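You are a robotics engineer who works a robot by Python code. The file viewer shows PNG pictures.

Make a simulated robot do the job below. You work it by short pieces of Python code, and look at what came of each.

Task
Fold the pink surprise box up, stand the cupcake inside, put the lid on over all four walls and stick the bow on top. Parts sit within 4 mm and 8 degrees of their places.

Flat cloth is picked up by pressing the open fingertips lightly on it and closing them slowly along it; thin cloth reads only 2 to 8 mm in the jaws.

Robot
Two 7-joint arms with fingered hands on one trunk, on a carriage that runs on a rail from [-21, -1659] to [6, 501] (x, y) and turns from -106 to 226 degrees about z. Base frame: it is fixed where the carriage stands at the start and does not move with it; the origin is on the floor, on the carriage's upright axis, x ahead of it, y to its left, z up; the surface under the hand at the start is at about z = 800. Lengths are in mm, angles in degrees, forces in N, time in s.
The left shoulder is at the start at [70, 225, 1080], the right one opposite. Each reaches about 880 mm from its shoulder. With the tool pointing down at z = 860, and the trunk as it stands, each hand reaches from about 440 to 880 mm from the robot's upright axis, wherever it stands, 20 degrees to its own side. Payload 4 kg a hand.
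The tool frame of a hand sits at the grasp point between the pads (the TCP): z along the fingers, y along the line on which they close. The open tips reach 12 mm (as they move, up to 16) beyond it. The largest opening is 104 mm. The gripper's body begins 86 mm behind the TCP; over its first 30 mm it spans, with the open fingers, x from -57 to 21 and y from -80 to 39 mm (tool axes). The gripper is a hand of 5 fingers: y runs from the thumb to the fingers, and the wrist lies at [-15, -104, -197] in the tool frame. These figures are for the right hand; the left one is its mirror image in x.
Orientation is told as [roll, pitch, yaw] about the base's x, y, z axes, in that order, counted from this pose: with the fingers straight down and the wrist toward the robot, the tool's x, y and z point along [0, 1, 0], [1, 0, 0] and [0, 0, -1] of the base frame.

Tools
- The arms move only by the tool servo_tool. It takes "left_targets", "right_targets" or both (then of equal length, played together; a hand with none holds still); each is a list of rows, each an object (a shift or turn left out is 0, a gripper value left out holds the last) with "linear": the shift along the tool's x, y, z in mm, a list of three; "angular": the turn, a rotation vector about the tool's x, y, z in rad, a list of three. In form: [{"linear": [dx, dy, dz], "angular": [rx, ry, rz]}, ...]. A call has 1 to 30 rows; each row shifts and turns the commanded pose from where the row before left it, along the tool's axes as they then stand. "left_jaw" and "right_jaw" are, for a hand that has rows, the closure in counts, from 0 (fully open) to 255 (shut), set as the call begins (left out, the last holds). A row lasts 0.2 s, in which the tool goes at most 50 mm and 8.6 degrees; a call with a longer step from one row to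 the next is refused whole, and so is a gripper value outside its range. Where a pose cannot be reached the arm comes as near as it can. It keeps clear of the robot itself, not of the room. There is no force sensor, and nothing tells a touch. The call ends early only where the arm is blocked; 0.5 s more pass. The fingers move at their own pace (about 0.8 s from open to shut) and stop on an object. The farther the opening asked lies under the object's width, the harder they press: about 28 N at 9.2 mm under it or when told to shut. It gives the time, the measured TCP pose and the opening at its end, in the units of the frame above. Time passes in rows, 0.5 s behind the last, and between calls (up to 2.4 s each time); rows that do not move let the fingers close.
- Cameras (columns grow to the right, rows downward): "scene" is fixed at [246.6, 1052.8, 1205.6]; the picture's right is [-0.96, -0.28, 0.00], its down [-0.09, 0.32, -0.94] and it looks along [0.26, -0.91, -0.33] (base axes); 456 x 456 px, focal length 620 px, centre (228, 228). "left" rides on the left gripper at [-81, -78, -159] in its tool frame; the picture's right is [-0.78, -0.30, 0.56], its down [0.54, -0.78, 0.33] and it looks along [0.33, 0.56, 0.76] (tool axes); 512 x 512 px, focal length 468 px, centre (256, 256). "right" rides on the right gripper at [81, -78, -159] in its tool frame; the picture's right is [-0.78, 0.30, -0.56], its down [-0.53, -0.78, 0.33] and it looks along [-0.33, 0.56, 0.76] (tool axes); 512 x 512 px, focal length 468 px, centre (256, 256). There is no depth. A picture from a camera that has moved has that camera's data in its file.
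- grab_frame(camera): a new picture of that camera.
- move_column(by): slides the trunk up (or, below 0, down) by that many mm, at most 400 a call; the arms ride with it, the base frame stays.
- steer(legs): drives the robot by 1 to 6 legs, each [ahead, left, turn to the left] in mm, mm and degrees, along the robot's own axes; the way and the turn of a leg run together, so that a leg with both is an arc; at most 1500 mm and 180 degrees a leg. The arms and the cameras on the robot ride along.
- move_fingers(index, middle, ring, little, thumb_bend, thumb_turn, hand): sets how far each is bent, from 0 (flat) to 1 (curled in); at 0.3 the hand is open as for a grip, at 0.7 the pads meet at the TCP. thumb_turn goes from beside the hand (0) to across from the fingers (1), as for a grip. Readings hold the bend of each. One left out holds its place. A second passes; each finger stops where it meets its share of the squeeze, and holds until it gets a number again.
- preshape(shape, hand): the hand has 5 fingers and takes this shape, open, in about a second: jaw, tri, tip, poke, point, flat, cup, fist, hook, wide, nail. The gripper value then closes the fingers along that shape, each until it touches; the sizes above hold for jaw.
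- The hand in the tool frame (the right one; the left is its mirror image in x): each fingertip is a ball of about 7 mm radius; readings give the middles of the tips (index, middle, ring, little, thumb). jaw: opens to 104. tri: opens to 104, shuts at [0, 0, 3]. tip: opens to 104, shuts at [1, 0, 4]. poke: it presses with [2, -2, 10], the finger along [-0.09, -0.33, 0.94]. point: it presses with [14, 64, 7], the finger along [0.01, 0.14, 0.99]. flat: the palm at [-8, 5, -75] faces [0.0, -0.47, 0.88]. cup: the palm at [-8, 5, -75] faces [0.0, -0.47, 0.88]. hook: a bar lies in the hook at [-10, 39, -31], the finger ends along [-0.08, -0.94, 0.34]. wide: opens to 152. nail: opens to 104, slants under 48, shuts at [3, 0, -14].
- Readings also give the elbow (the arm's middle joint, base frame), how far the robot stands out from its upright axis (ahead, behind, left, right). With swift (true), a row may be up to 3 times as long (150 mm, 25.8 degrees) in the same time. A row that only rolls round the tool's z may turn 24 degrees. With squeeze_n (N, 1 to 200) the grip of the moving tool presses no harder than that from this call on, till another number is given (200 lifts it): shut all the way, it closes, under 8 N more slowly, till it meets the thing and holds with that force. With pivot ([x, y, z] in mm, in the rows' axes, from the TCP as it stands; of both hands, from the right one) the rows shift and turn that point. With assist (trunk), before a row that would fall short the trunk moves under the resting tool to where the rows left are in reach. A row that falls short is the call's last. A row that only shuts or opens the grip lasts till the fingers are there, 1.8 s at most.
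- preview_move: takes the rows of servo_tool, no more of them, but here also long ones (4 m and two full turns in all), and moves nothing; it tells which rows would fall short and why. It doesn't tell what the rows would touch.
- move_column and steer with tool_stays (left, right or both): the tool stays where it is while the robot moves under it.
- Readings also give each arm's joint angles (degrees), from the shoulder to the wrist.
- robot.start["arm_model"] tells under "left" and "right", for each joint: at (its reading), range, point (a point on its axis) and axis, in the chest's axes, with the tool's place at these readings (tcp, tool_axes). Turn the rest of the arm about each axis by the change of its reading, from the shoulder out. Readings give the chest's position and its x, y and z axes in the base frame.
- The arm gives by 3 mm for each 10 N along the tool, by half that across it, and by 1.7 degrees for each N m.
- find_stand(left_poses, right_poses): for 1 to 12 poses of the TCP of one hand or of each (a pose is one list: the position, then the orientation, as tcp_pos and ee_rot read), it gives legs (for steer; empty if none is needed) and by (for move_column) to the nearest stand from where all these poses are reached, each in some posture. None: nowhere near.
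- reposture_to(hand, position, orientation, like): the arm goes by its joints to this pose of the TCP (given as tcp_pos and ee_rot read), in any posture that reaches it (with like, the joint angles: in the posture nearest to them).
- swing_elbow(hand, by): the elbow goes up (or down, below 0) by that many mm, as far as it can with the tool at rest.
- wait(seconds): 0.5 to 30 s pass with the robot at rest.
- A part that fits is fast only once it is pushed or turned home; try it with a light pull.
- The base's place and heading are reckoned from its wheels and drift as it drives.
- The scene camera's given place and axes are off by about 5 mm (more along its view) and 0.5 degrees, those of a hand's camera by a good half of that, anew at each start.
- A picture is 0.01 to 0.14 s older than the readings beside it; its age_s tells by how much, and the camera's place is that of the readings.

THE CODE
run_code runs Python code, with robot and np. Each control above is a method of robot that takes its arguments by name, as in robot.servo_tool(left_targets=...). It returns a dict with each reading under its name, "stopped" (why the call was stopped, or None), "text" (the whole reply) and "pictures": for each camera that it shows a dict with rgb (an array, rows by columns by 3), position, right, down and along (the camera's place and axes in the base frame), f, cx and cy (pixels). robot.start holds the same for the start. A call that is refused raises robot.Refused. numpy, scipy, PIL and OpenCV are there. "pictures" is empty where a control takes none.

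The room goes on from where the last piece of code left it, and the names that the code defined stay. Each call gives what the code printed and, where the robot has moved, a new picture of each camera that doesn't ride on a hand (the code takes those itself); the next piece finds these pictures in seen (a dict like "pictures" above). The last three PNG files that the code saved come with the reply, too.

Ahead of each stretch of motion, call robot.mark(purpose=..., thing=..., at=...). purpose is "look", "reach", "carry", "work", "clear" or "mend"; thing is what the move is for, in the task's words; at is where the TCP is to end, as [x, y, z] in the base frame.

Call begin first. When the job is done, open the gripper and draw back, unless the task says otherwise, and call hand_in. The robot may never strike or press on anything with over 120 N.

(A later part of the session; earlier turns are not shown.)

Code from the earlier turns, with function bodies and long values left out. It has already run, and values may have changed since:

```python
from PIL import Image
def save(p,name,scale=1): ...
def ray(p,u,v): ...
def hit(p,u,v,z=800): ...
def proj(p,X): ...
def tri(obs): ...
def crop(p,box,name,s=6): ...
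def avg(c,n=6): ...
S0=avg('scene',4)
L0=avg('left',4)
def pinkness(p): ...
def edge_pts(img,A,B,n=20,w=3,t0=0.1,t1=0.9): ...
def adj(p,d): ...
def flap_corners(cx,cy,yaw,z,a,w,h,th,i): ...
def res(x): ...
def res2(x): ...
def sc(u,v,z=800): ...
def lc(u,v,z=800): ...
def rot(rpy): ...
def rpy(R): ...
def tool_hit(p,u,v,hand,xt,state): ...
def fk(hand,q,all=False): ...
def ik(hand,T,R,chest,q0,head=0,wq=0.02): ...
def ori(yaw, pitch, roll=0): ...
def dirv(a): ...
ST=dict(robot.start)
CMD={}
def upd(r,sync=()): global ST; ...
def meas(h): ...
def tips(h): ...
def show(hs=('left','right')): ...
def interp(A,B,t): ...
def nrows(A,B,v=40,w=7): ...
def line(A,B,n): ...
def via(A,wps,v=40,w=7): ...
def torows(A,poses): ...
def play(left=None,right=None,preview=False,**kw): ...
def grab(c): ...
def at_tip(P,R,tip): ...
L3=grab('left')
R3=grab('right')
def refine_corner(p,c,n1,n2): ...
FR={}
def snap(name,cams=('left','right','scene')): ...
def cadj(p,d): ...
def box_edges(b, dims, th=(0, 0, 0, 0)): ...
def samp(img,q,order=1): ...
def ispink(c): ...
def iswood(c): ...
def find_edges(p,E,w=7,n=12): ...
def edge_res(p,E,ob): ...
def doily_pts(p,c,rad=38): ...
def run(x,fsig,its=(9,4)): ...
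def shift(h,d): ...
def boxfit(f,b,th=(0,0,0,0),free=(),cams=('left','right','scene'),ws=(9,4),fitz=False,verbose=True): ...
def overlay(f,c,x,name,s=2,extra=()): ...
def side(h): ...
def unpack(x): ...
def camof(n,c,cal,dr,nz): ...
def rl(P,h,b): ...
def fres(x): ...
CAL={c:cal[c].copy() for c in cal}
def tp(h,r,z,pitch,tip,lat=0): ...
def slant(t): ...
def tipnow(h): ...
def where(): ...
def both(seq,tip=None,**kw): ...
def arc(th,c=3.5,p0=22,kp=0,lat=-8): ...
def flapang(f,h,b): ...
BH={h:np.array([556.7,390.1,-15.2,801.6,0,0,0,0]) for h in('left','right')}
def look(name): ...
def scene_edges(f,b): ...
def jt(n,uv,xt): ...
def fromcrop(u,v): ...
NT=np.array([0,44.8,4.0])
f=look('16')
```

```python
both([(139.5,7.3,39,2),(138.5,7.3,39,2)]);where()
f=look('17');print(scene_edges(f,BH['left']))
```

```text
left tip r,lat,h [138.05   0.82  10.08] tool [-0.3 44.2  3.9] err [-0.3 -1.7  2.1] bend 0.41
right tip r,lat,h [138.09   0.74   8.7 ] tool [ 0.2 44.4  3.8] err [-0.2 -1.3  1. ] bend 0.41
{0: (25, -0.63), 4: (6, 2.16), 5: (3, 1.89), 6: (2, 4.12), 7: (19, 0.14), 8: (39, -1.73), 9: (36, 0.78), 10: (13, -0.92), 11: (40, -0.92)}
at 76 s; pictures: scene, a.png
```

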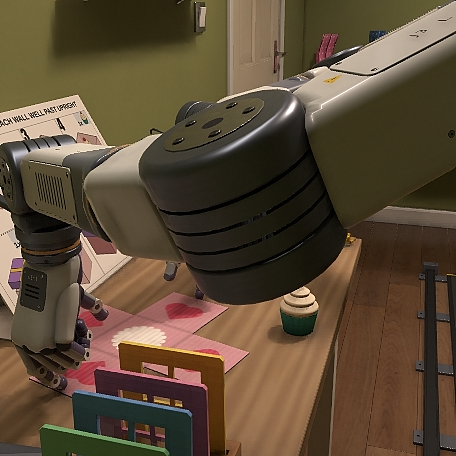

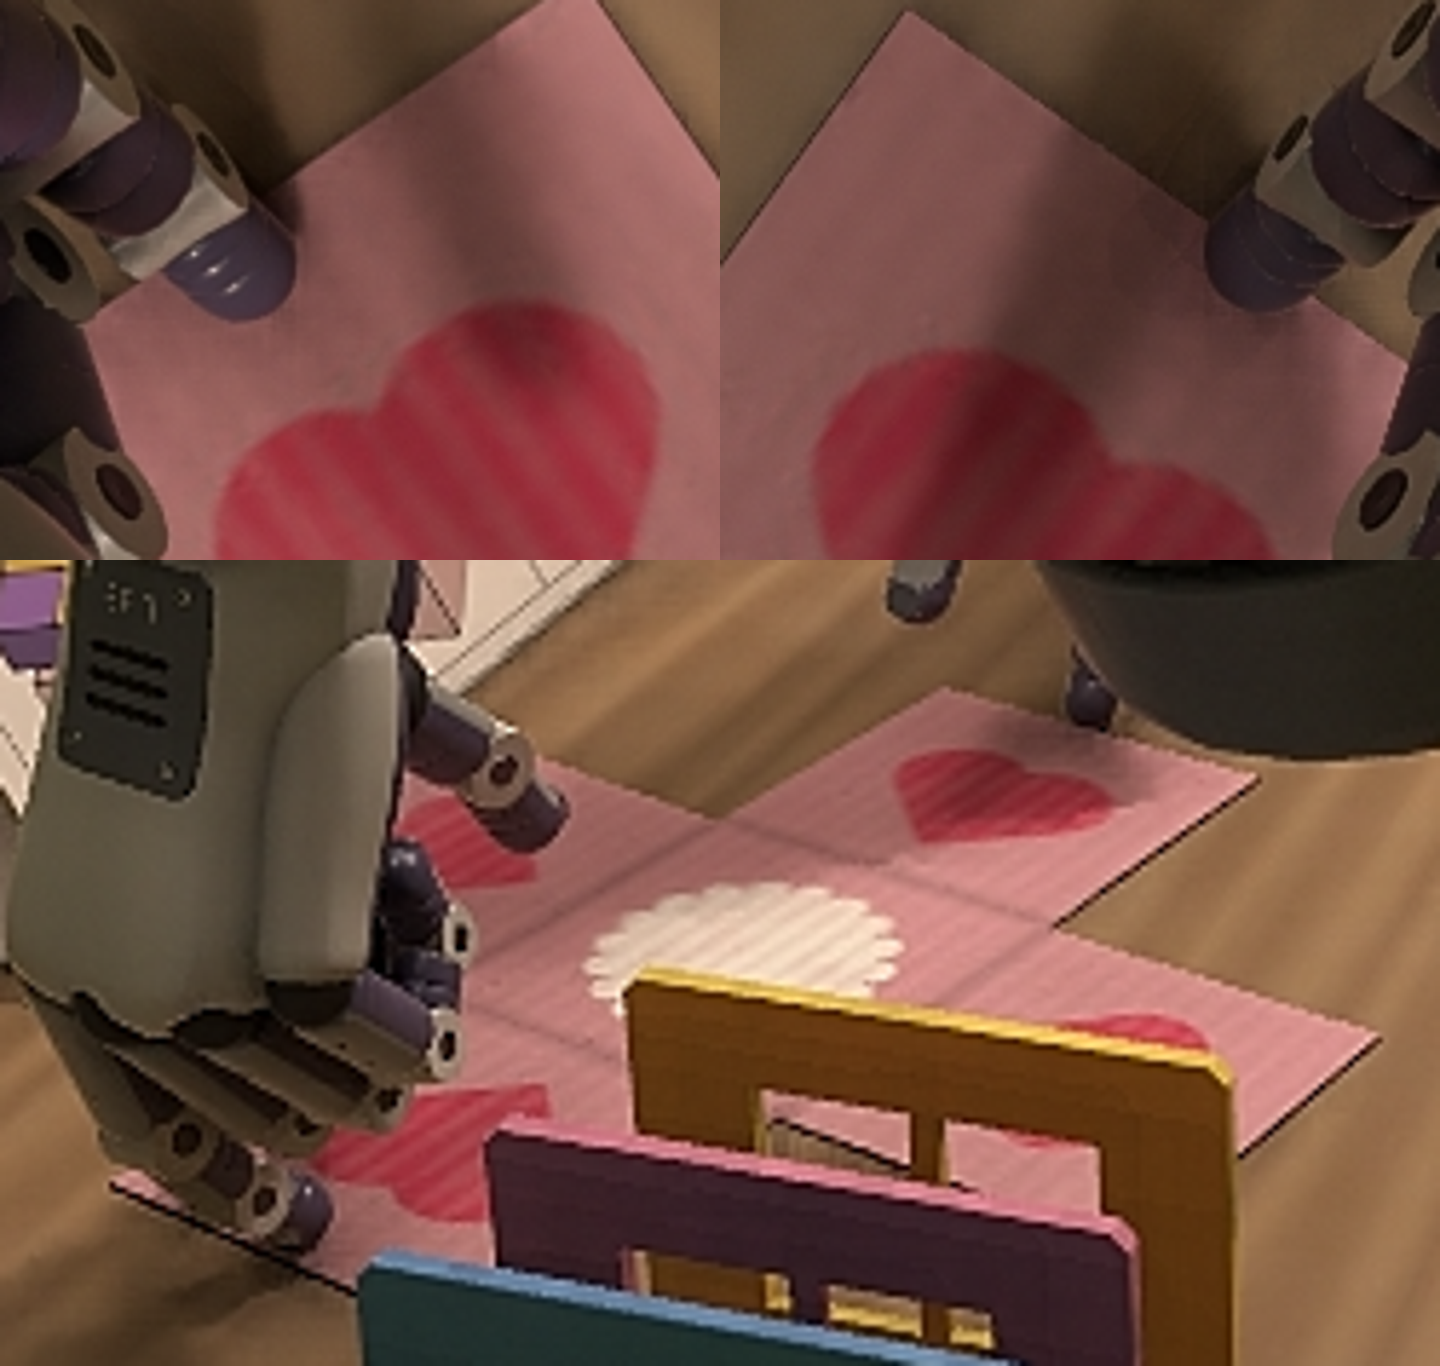

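```python
f=FR['17'];bx=boxfit(f,BH['left'][:4]+[1,3.5,-.5,0])
Sc=cadj(S0,CAL['scene']);Lc0=cadj(L0,CAL['left']);Lc3=cadj(L3,CAL['left']);Rc3=cadj(R3,CAL['right'])
print('edge scene',[hit(Sc,190+u/6,220+v/6) for u,v in((1030,115),(940,430),(845,770))])
print('edge L0',hit(Lc0,345,487.5),hit(Lc0,512,416.5),'L3',hit(Lc3,192/2,858/2),hit(Lc3,345/2,1020/2),'R3',hit(Rc3,783/2,908/2),hit(Rc3,742/2,1020/2),hit(Rc3,1020/2,345/2))
print('rack',[hit(Lc0,u/2,v/2,z) for u,v,z in((555,587,820),(670,835,820),(580,598,800),(388,565,926),(608,825,820))])
# cupcake silhouette in the scene picture
def cupfit(p,pts,x0):
    pass
c0=hit(Sc,190+648/6,220+693/6);d=c0-Sc['position'];dist=np.linalg.norm(d);dh=d*[1,1,0]/np.linalg.norm(d[:2])
rb=(742-556)/6/2*(d@Sc['along'])/Sc['f'];cc=c0+dh*rb;print('cup bottom r',rb,'centre',cc)
def height(p,xy,u,v):
    o,dd=ray(p,u,v);t=((xy[:2]-o[:2])@dd[:2])/(dd[:2]@dd[:2]);return o+t*dd
for n,(u0,u1,v) in dict(rim=(540,770,520),mid=(562,752,468),top=(600,720,428),cherry=(630,690,378),cupr=(540,768,540)).items():
    P_=height(Sc,cc,190+(u0+u1)/12,220+v/6);print(n,P_,'r',(u1-u0)/12*((P_-Sc['position'])@Sc['along'])/Sc['f'])
save(f['left'],'a.png',2);save(f['right'],'b.png',2)
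```

```text
('left', 'right', 'scene') [559.02 394.02 -16.28 801.6    0.     0.     0.     0.  ] {'left': (25, 0.29), 'right': (19, 0.3), 'scene': (52, 0.59)}
edge scene [array([307.95, -77.99, 800.  ]), array([311.04, 166.99, 800.  ]), array([312.84, 344.95, 800.  ])]
edge L0 [316.38 602.58 800.  ] [314.88 464.7  800.  ] L3 [326.65 554.46 800.  ] [322.39 452.42 800.  ] R3 [319.99 403.4  800.  ] [318.27 455.66 800.  ] [313.67 150.12 800.  ]
rack [array([488.25, 586.95, 820.  ]), array([362.81, 579.99, 820.  ]), array([487.  , 585.05, 800.  ]), array([475.26, 604.88, 926.  ]), array([377.64, 604.22, 820.  ])]
cup bottom r 20.75210629251796 centre [362.5  303.37 800.  ]
rim [362.62 303.39 832.51] r 25.933557222866654
mid [362.68 303.4  845.45] r 21.31296248516127
top [362.4  303.36 855.33] r 13.406917739244456
cherry [362.88 303.43 867.53] r 6.671020774854049
cupr [362.65 303.4  827.49] r 25.759601808184726
at 76 s; pictures: a.png, b.png
```

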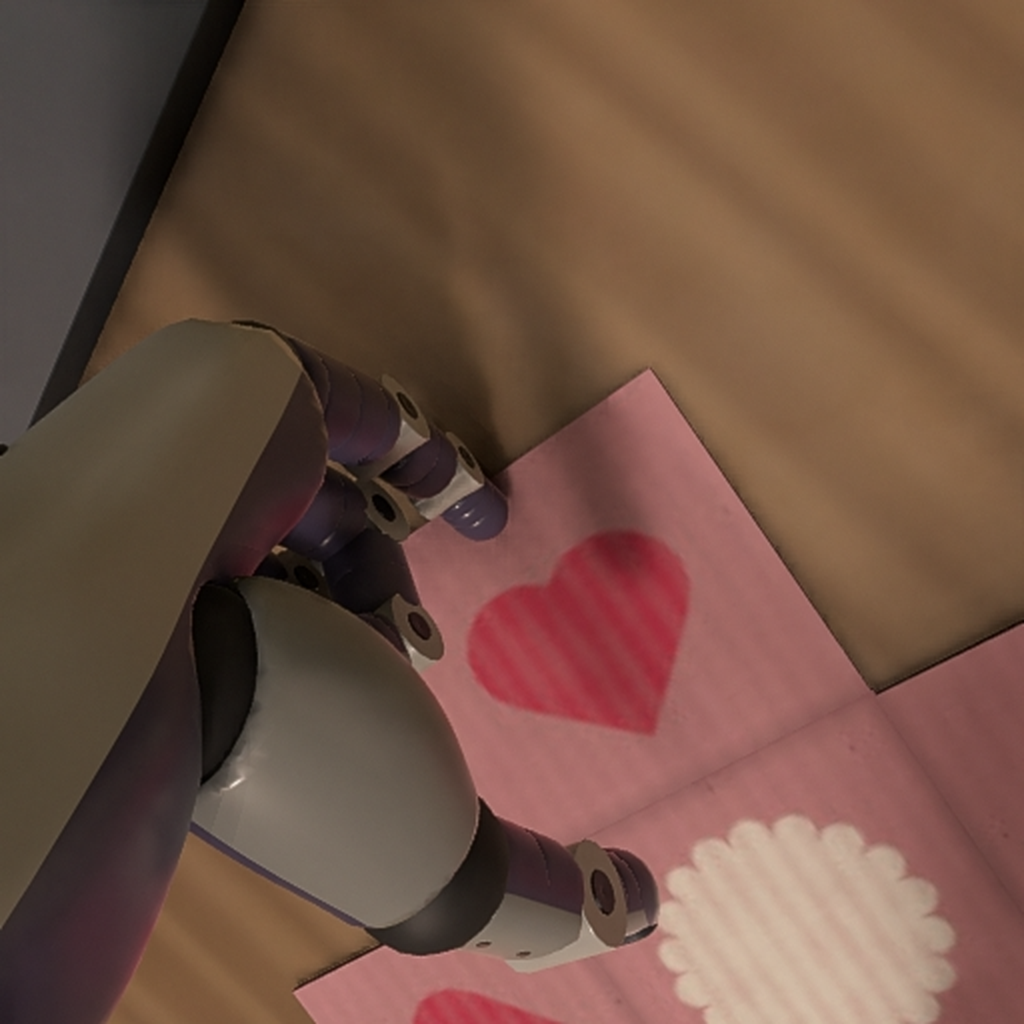

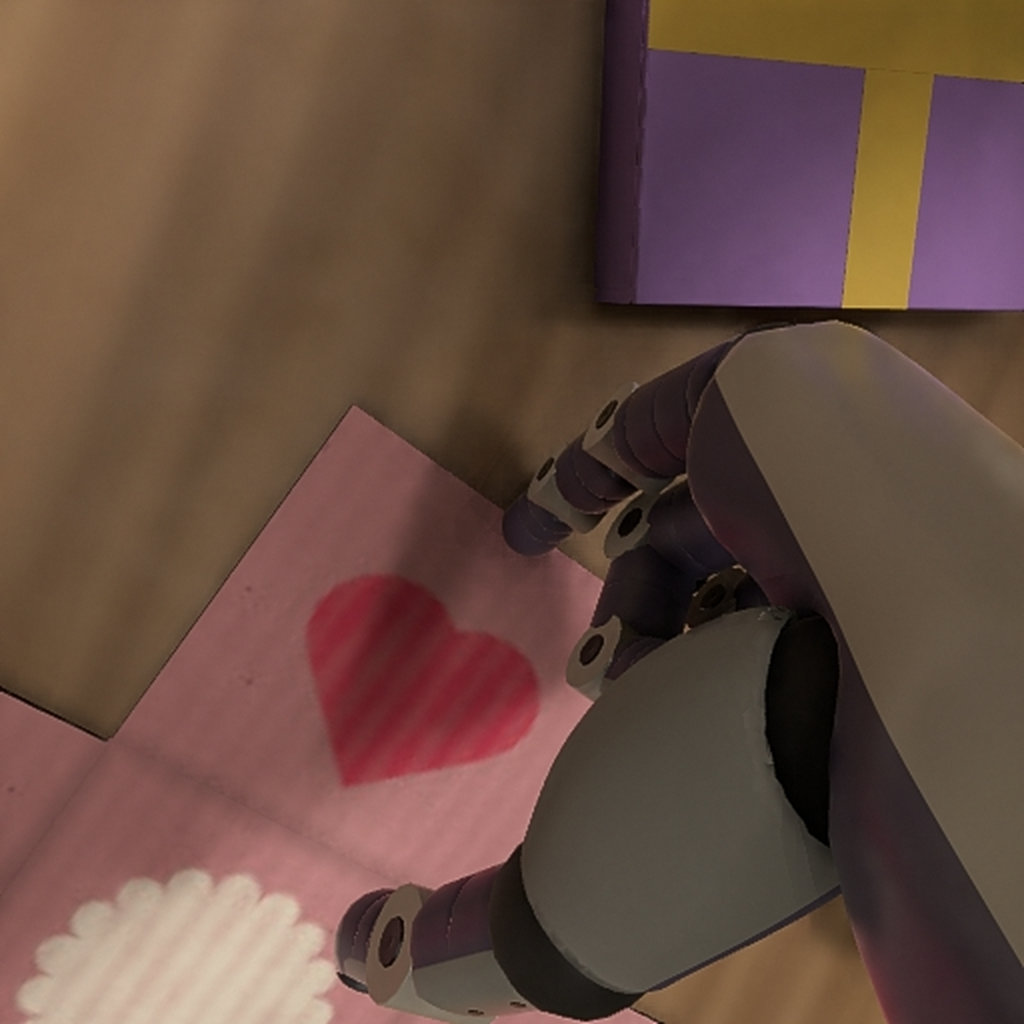

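```python
crop(f['right'],(160,435,220,505),'b.png',12)
BH['right']=boxfit(f,bx[:4],cams=('right',));BH['left']=boxfit(f,bx[:4],cams=('left',));where()
robot.mark(purpose='work',thing='right wall of the pink box, lift its edge',at=[float(x) for x in tp('right',139,7,39,NT,2)[0]])
play(left=[shift('left',[0,0,-1.5])]*3,right=[tp('right',141,7,39,NT,2),tp('right',140,7,39,NT,2),tp('right',139,7,39,NT,2)]);where()
f=look('18');print(scene_edges(FR['17'],bx),scene_edges(f,bx),sep='\n')
```

```text
('right',) [559.39 393.98 -16.46 801.6    0.     0.     0.     0.  ] {'right': (19, 0.17)}
('left',) [558.86 394.06 -16.35 801.6    0.     0.     0.     0.  ] {'left': (26, 0.27)}
left tip r,lat,h [135.45  -1.67  10.08] tool [-0.3 44.2  3.9] err [-0.3 -1.7  2.1] bend 0.41
right tip r,lat,h [140.32   1.98   8.7 ] tool [ 0.2 44.4  3.8] err [-0.2 -1.3  1. ] bend 0.41
left tip r,lat,h [134.64  -1.55  10.81] tool [ 0.2 42.6  3.6] err [-0.  -1.1  3.1] bend 0.42
right tip r,lat,h [139.7    0.63   9.13] tool [-0.6 45.3  3.7] err [ 0.  -0.8  2.1] bend 0.41
{0: (24, -0.01), 4: (6, 0.32), 5: (2, 2.47), 7: (17, 0.38), 8: (39, -0.04), 9: (36, 0.54), 10: (13, -0.17), 11: (40, -0.68)}
{0: (25, -0.3), 4: (6, 1.68), 5: (2, 2.48), 7: (16, 0.56), 8: (38, -1.26), 9: (37, 1.07), 10: (14, -0.69), 11: (40, -1.16)}
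at 78 s; pictures: scene, b.png, a.png
```

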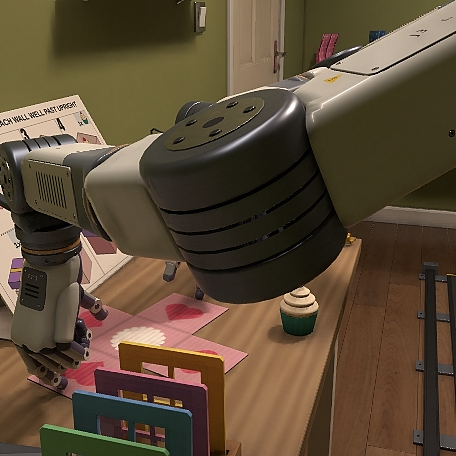

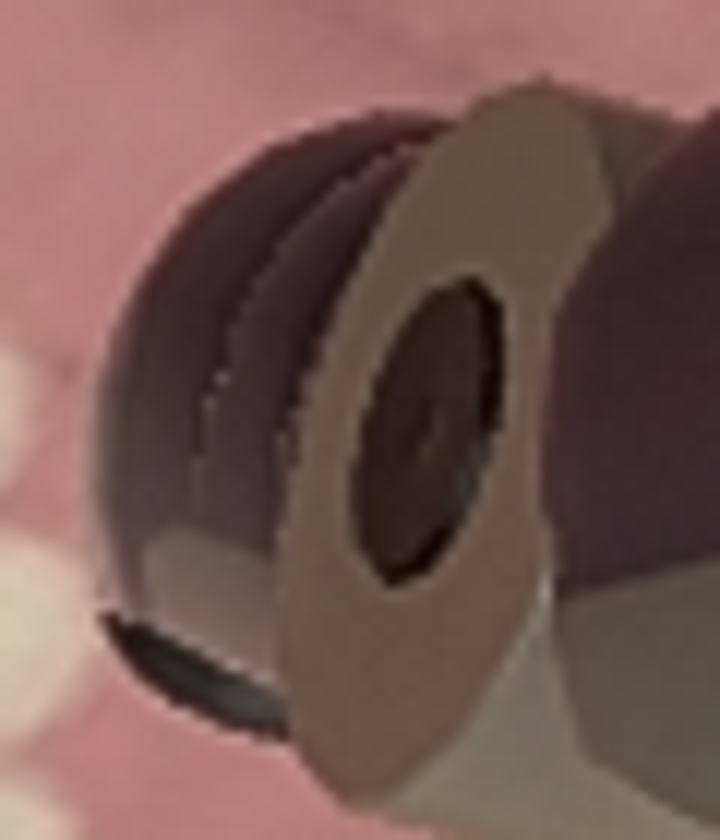

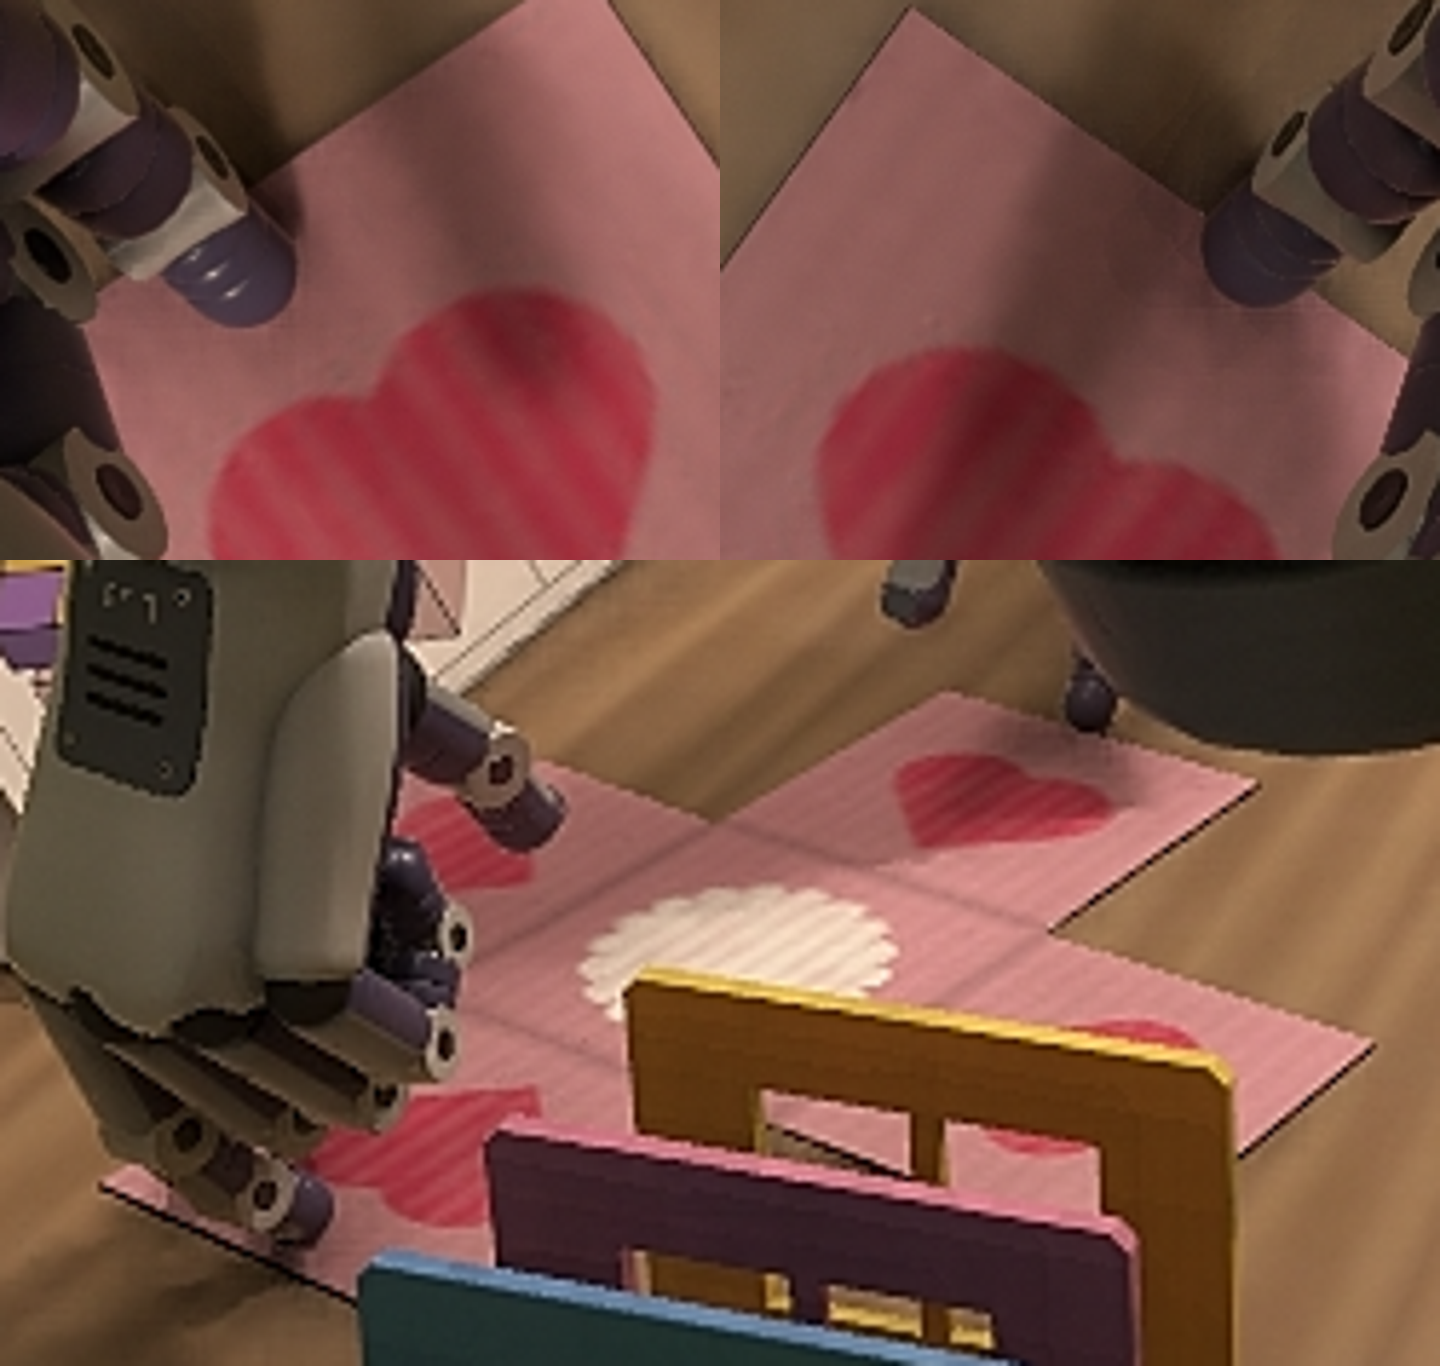

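```python
seq=[(137,7.3),(136,10),(135,14),(133.5,20),(131.5,26)]
play(left=[shift('left',[0,0,-1])]*len(seq),right=[tp('right',r,z,39,NT,2) for r,z in seq]);where()
f=look('19');save(f['right'],'b.png',2)
```

```text
left tip r,lat,h [136.42   1.13   9.15] tool [ 0.1 44.1  4.6] err [1.2 1.4 4.1] bend 0.42
right tip r,lat,h [132.07  -0.12  26.97] tool [ 0.  44.1  4.4] err [ 1.4 -2.1  0.9] bend 0.41
at 82 s; pictures: scene, a.png, b.png
```

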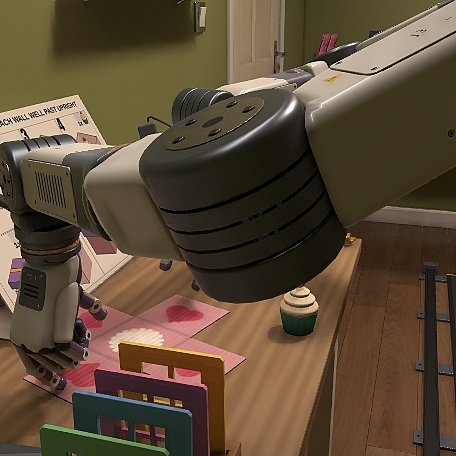

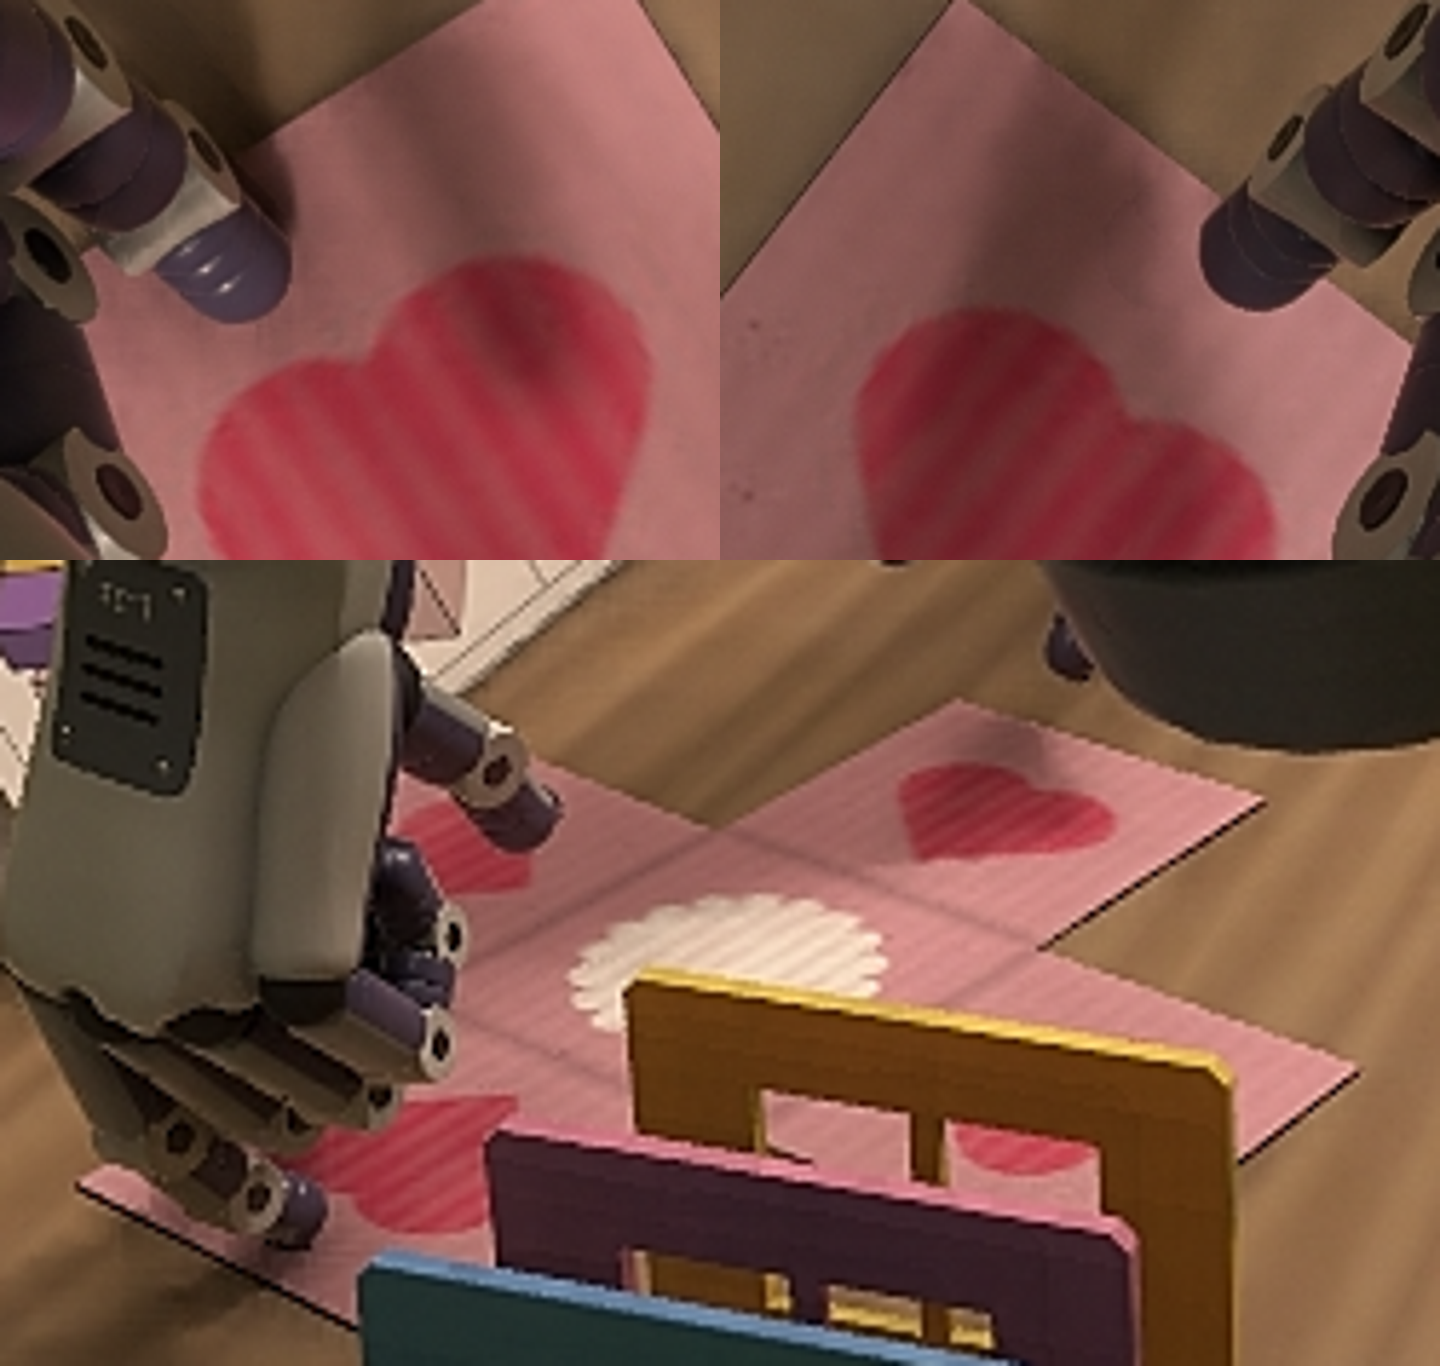

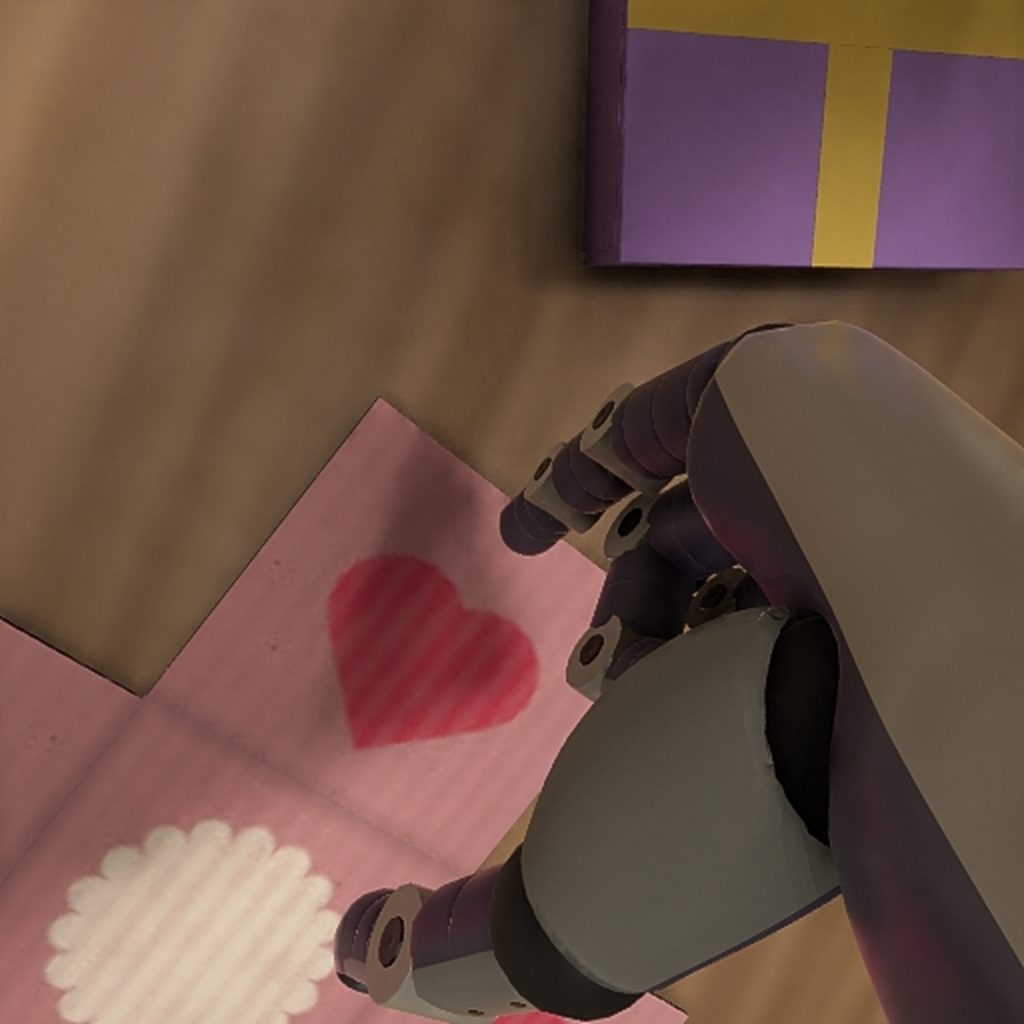

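```python
bx=boxfit(f,bx[:4]+[2,7,-3,0],ws=(14,7,4));BH={h:bx.copy() for h in BH}
NT0=NT.copy();NT=np.array([0,34.6,-9.2])
def cur(h,tip):
    P=CMD[h][0]+CMD[h][1]@tip;return rl(P,h,BH[h])
print(cur('left',NT),cur('right',NT))
pl=[shift('left',[0,0,10])];pr=[shift('right',[0,0,0])]
A=tp('left',112,24,26,NT,62);B=tp('right',125,24,26,NT,62)
pl+=line(pl[0],A,4)+[tp('left',112,13,26,NT,62),tp('left',112,8,26,NT,62),tp('left',112,5.5,26,NT,62)]
pr+=line(pr[0],B,4)+[tp('right',125,13,26,NT,62),tp('right',125,8,26,NT,62),tp('right',125,5.5,26,NT,62)]
robot.mark(purpose='reach',thing='far edges of the side flaps',at=[float(x) for x in pr[-1][0]])
play(left=pl,right=pr,left_jaw=120,right_jaw=120);where();show()
f=snap('20');save(f['left'],'a.png',2);save(f['right'],'b.png',2)
```

```text
('left', 'right', 'scene') [559.18 400.83 -18.97 801.6    0.     0.     0.     0.  ] {'left': (28, 0.62), 'right': (25, 0.56), 'scene': (58, 0.28)}
[129.62  -4.82  21.48] [138.08  10.19  42.68]
left tip r,lat,h [109.88  60.69   7.15] tool [-0.4 33.3 -8.7] err [-0.7 -1.8  1.7] bend 0.55
right tip r,lat,h [124.84  62.65   7.02] tool [ 0.2 33.4 -9.3] err [0.9 0.5 0.9] bend 0.55
left tcp [640.9 453.3 814.1] err [-1.9  -0.08  1.7 ] rerr [-0.31  0.01 -0.09] gap 54.6 q [64.9, 18.6, -81.3, 57.7, -120.7, 81.6, -67.4]
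right tcp [588.8 294.7 813.3] err [ 0.19 -0.99  0.9 ] rerr [-0.06 -0.17 -0.12] gap 54.8 q [65.4, 8.8, -86.5, 62.2, -114.7, 89.1, -16.1]
at 84 s; pictures: scene, a.png, b.png
```

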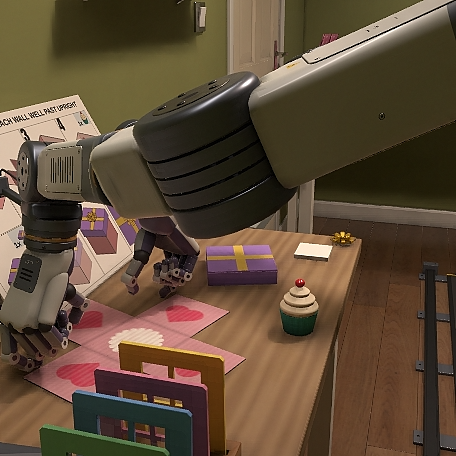

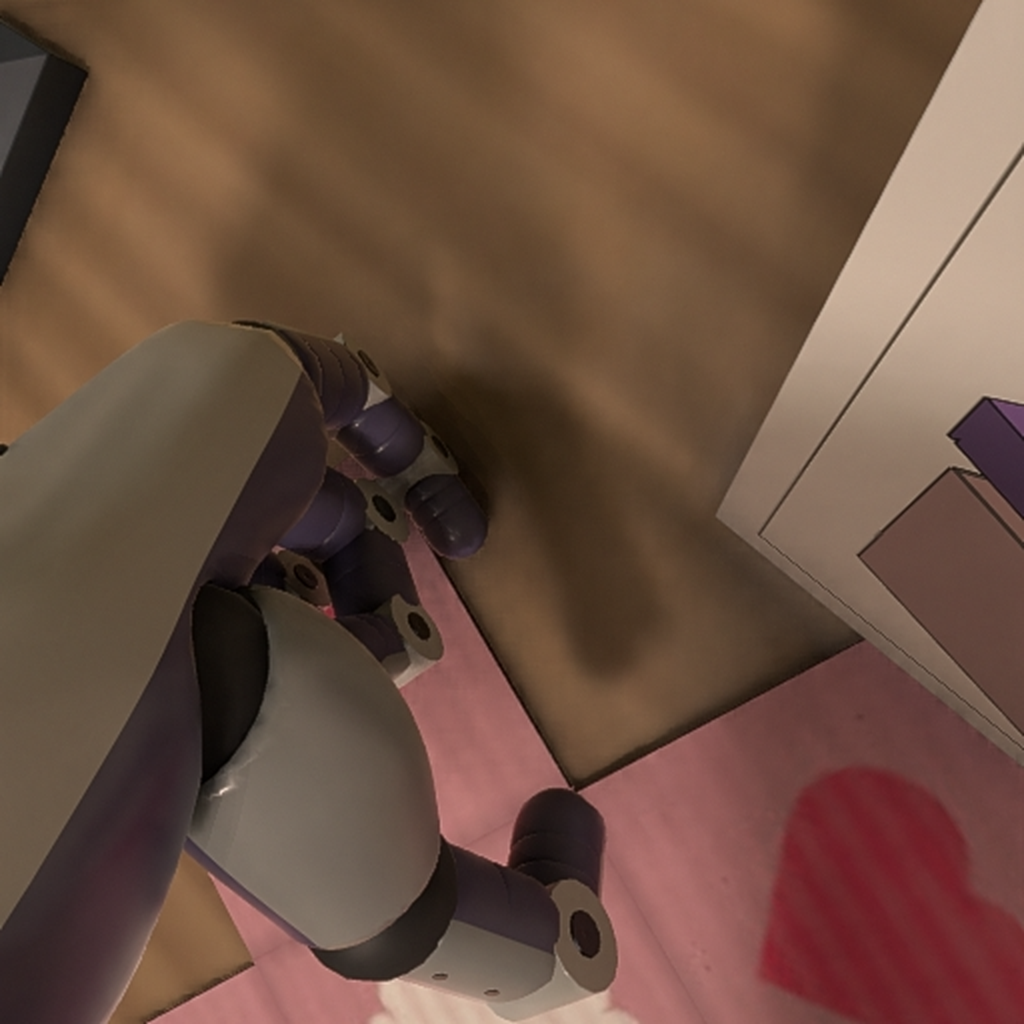

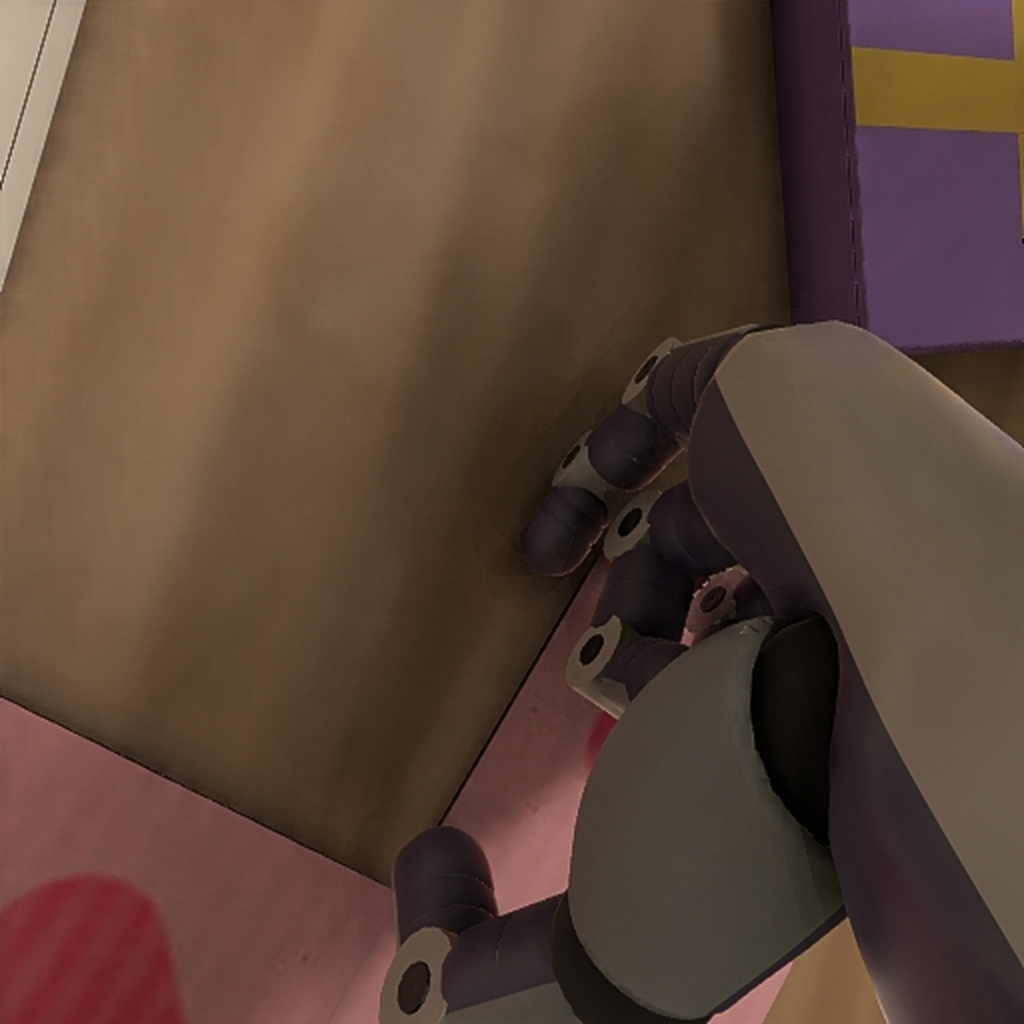

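```python
def pushposes(b,lat=54.5):
    out=[]
    for h,r in(('left',112),('right',125)):
        a=b[2]+(90 if h=='left' else -90)
        out.append(at_tip(np.array([b[0],b[1],805.3])+dirv(a)*r+dirv(b[2])*lat,ori(a,26),NT))
    return out
bs_=[np.r_[bx[:2]-dirv(bx[2])[:2]*s,bx[2]] for s in(-4,0,4,10,18,28,38)]
robot.mark(purpose='work',thing='pink box, slide it to the table edge',at=[float(x) for x in pushposes(bs_[-1])[1][0]])
play(left=[pushposes(b)[0] for b in bs_],right=[pushposes(b)[1] for b in bs_]);show()
f=snap('21');bx2=boxfit(f,np.r_[bs_[-1],801.6],ws=(12,6,4));overlay(f,'left',bx2,'a.png');overlay(f,'right',bx2,'b.png');print(bs_[-1])
```

```text
left tcp [599.  467.9 814.1] err [-0.77 -0.27  1.9 ] rerr [-0.12 -0.34 -0.16] gap 54.9 q [62.9, 26.6, -82.1, 72.6, -121.9, 83.6, -60.7]
right tcp [547.  311.3 815.1] err [1.42 0.82 2.9 ] rerr [-0.25 -0.11  0.18] gap 55.1 q [63.9, 11.0, -87.6, 72.9, -115.6, 91.2, -7.8]
('left', 'right', 'scene') [519.78 406.62 -19.1  801.6    0.     0.     0.     0.  ] {'left': (22, 0.93), 'right': (19, 0.51), 'scene': (75, 0.52)}
[523.24 413.19 -18.97]
at 86 s; pictures: scene, a.png, b.png
```

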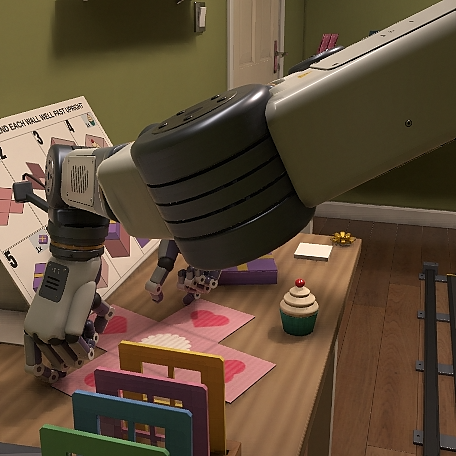

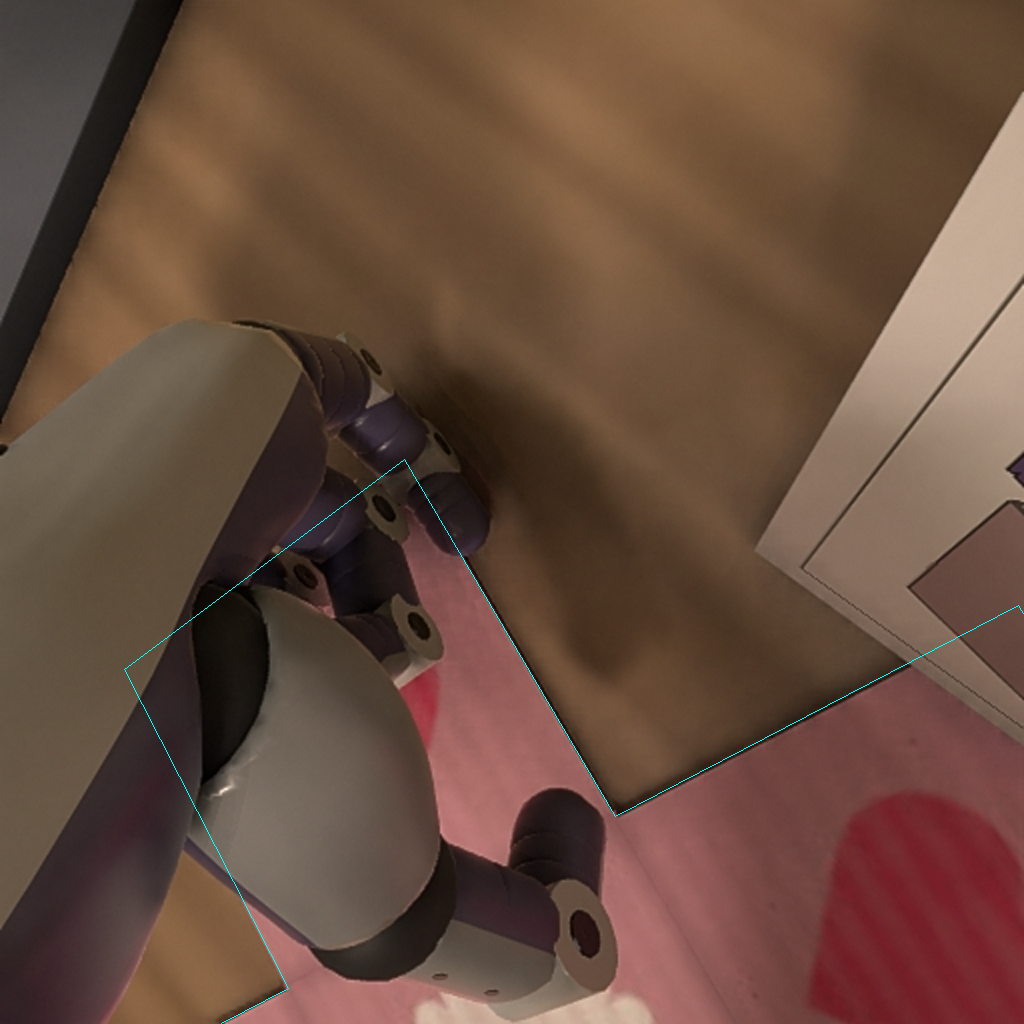

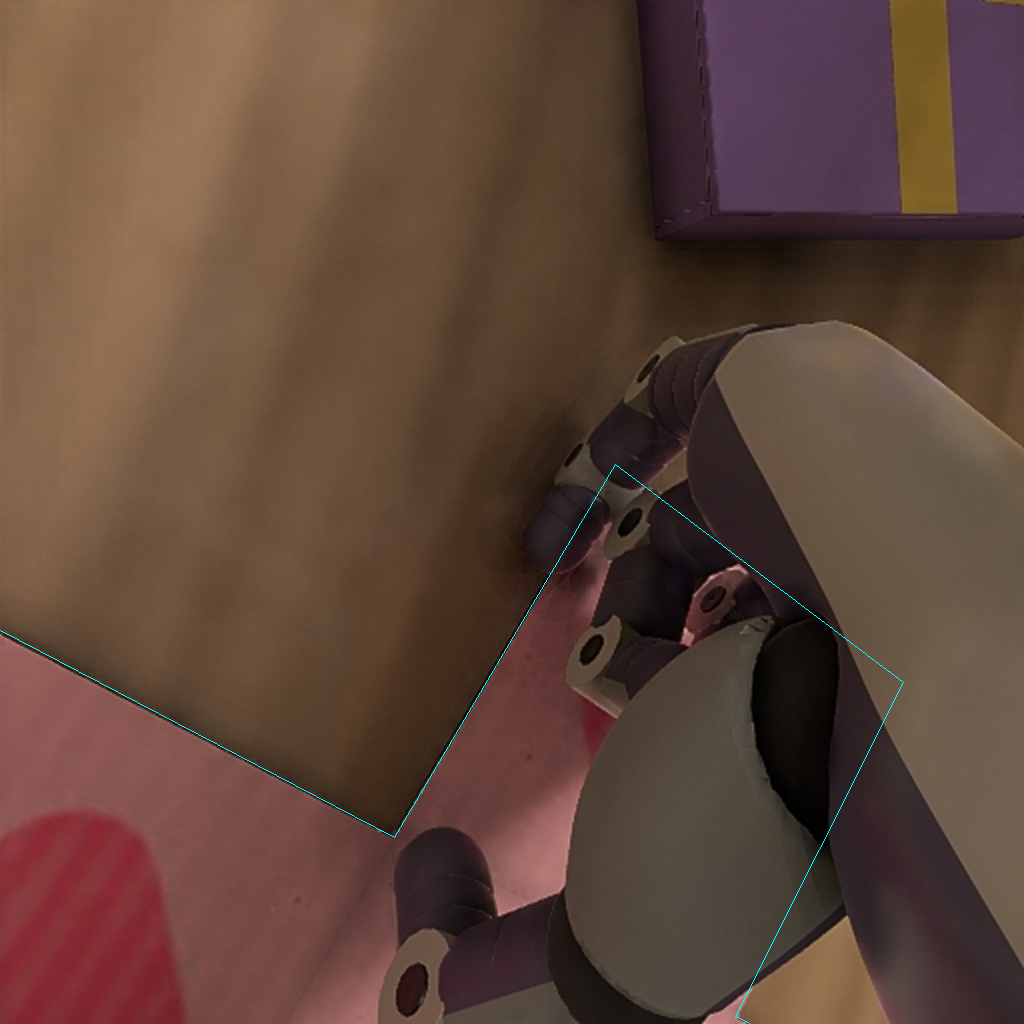

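```python
def cam(n,c): return cadj(FR[n][c],CAL[c])
B0=tri([(cam('0','left'),330,83),(cam('3','left'),980/2,431/2),(cam('4','left'),970/2,316/2),(cam('0','scene'),32,341)]);print(B0)
zc=B0[0][2]
print('fr20',hit(cam('20','left'),717/2,516/2,zc),hit(cam('20','left'),1024/2,768/2,zc))
b1=hit(cam('21','left'),756/2,550/2,zc);b2=hit(cam('21','left'),1024/2,745/2,zc);print('fr21',b1,b2,np.degrees(np.arctan2(*(b1-b2)[[1,0]]))-90)
print(rl(b1,'left',bx2),rl(b2,'left',bx2),rl(hit(cam('21','left'),913/2,664/2,zc),'left',bx2))
print(rl(tips('left')[0],'left',bx2),rl(tips('right')[0],'right',bx2))
a=Image.fromarray(FR['0']['scene']['rgb']).crop((0,80,180,360)).resize((630,980),Image.BICUBIC);b=Image.fromarray(np.asarray(f['scene']['rgb']).astype(np.uint8)).crop((0,80,180,360)).resize((630,980),Image.BICUBIC)
im=Image.new('RGB',(1260,980));im.paste(a,(0,0));im.paste(b,(630,0));im.save('a.png')
```

```text
(array([689.07, 441.24, 803.36]), [array([0.1, 0.4]), array([0.4, 0.1]), array([-0., -1.]), array([ 0.1, -0.2])])
fr20 [690.59 445.2  803.36] [689.09 374.64 803.36]
fr21 [646.64 448.83 803.36] [648.81 390.43 803.36] 2.1284016027742467
[ 81.4  106.06   3.36] [ 26.92 127.22   3.36] [ 48.35 118.94   3.36]
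[118.93  55.77   6.22] [116.77  56.93   8.11]
at 86 s; pictures: a.png
```

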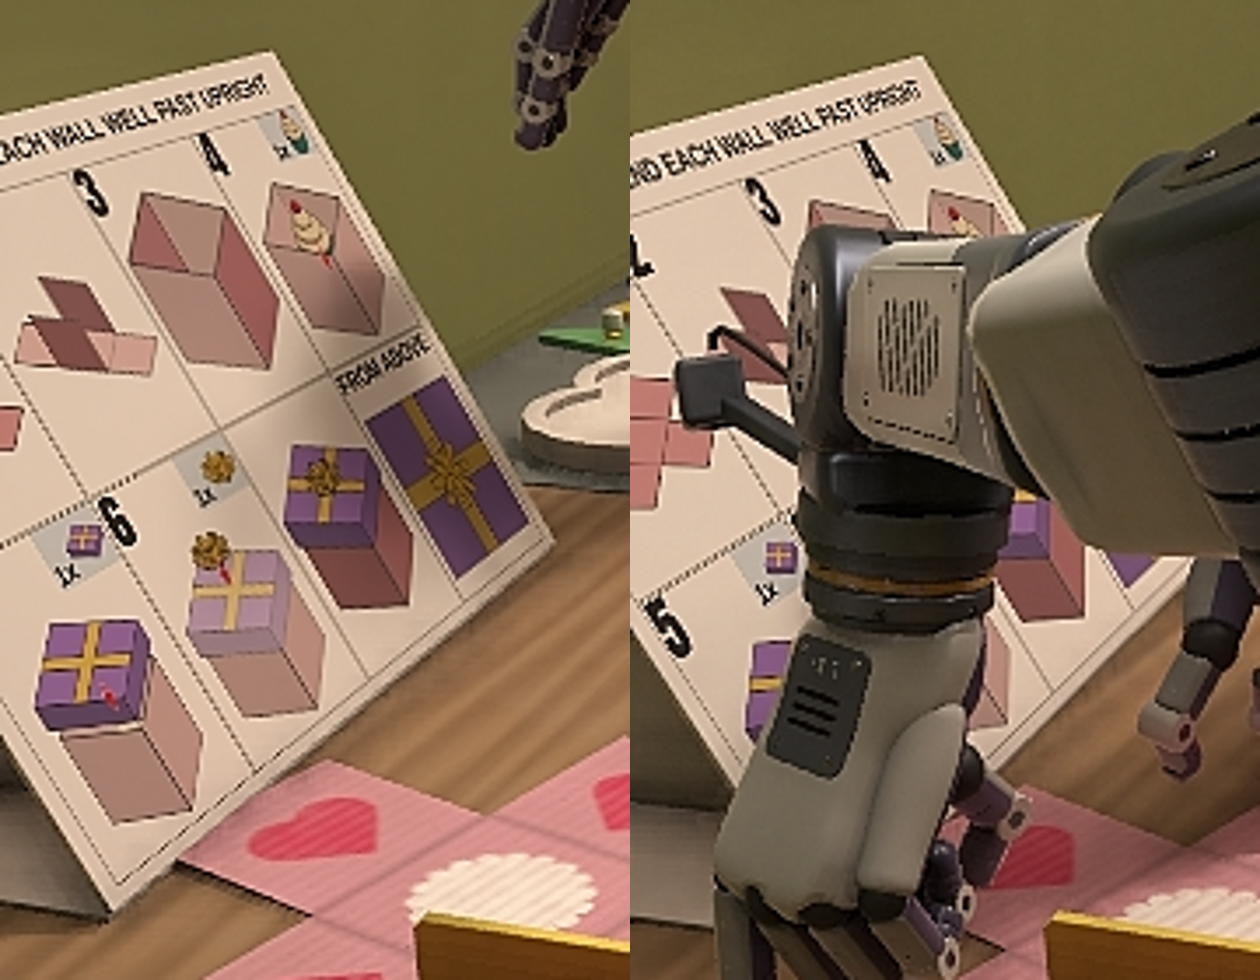

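```python
bx=bx2.copy();BH={h:bx.copy() for h in BH}
def bp(u,v,h,b=None):
    b=bx if b is None else b
    return np.array([b[0],b[1],800+h])+dirv(b[2])*u+dirv(b[2]+90)*v
Rl=ori(bx[2]+9,-4)
TH=np.array([0,-24,4.])
Lend=at_tip(bp(57,59,22),Rl,TH)
robot.mark(purpose='mend',thing='instruction board, push it back off the flap',at=[float(x) for x in Lend[0]])
Lup=(CMD['left'][0]+[-8,8,32],CMD['left'][1]);Rout=tp('right',130,5.5,30,NT,56)
play(left=line(CMD['left'],Lup,2),right=line(CMD['right'],Rout,2))
upd(robot.preshape(shape='tip',hand='left'))
Lmid=(Lend[0]+[-8,12,22],ori(bx[2]+22,0))
path=via(CMD['left'],[Lmid,Lend],v=25,w=7.5)
play(left=path,preview=True)
```

```text
every row is in reach
left fingertips at the last pose, as now bent (base frame): [[673.0, 429.0, 830.0], [610.0, 450.0, 874.0], [609.0, 466.0, 882.0], [609.0, 477.0, 889.0], [558.0, 449.0, 822.0]]
at 88 s; pictures: scene
```

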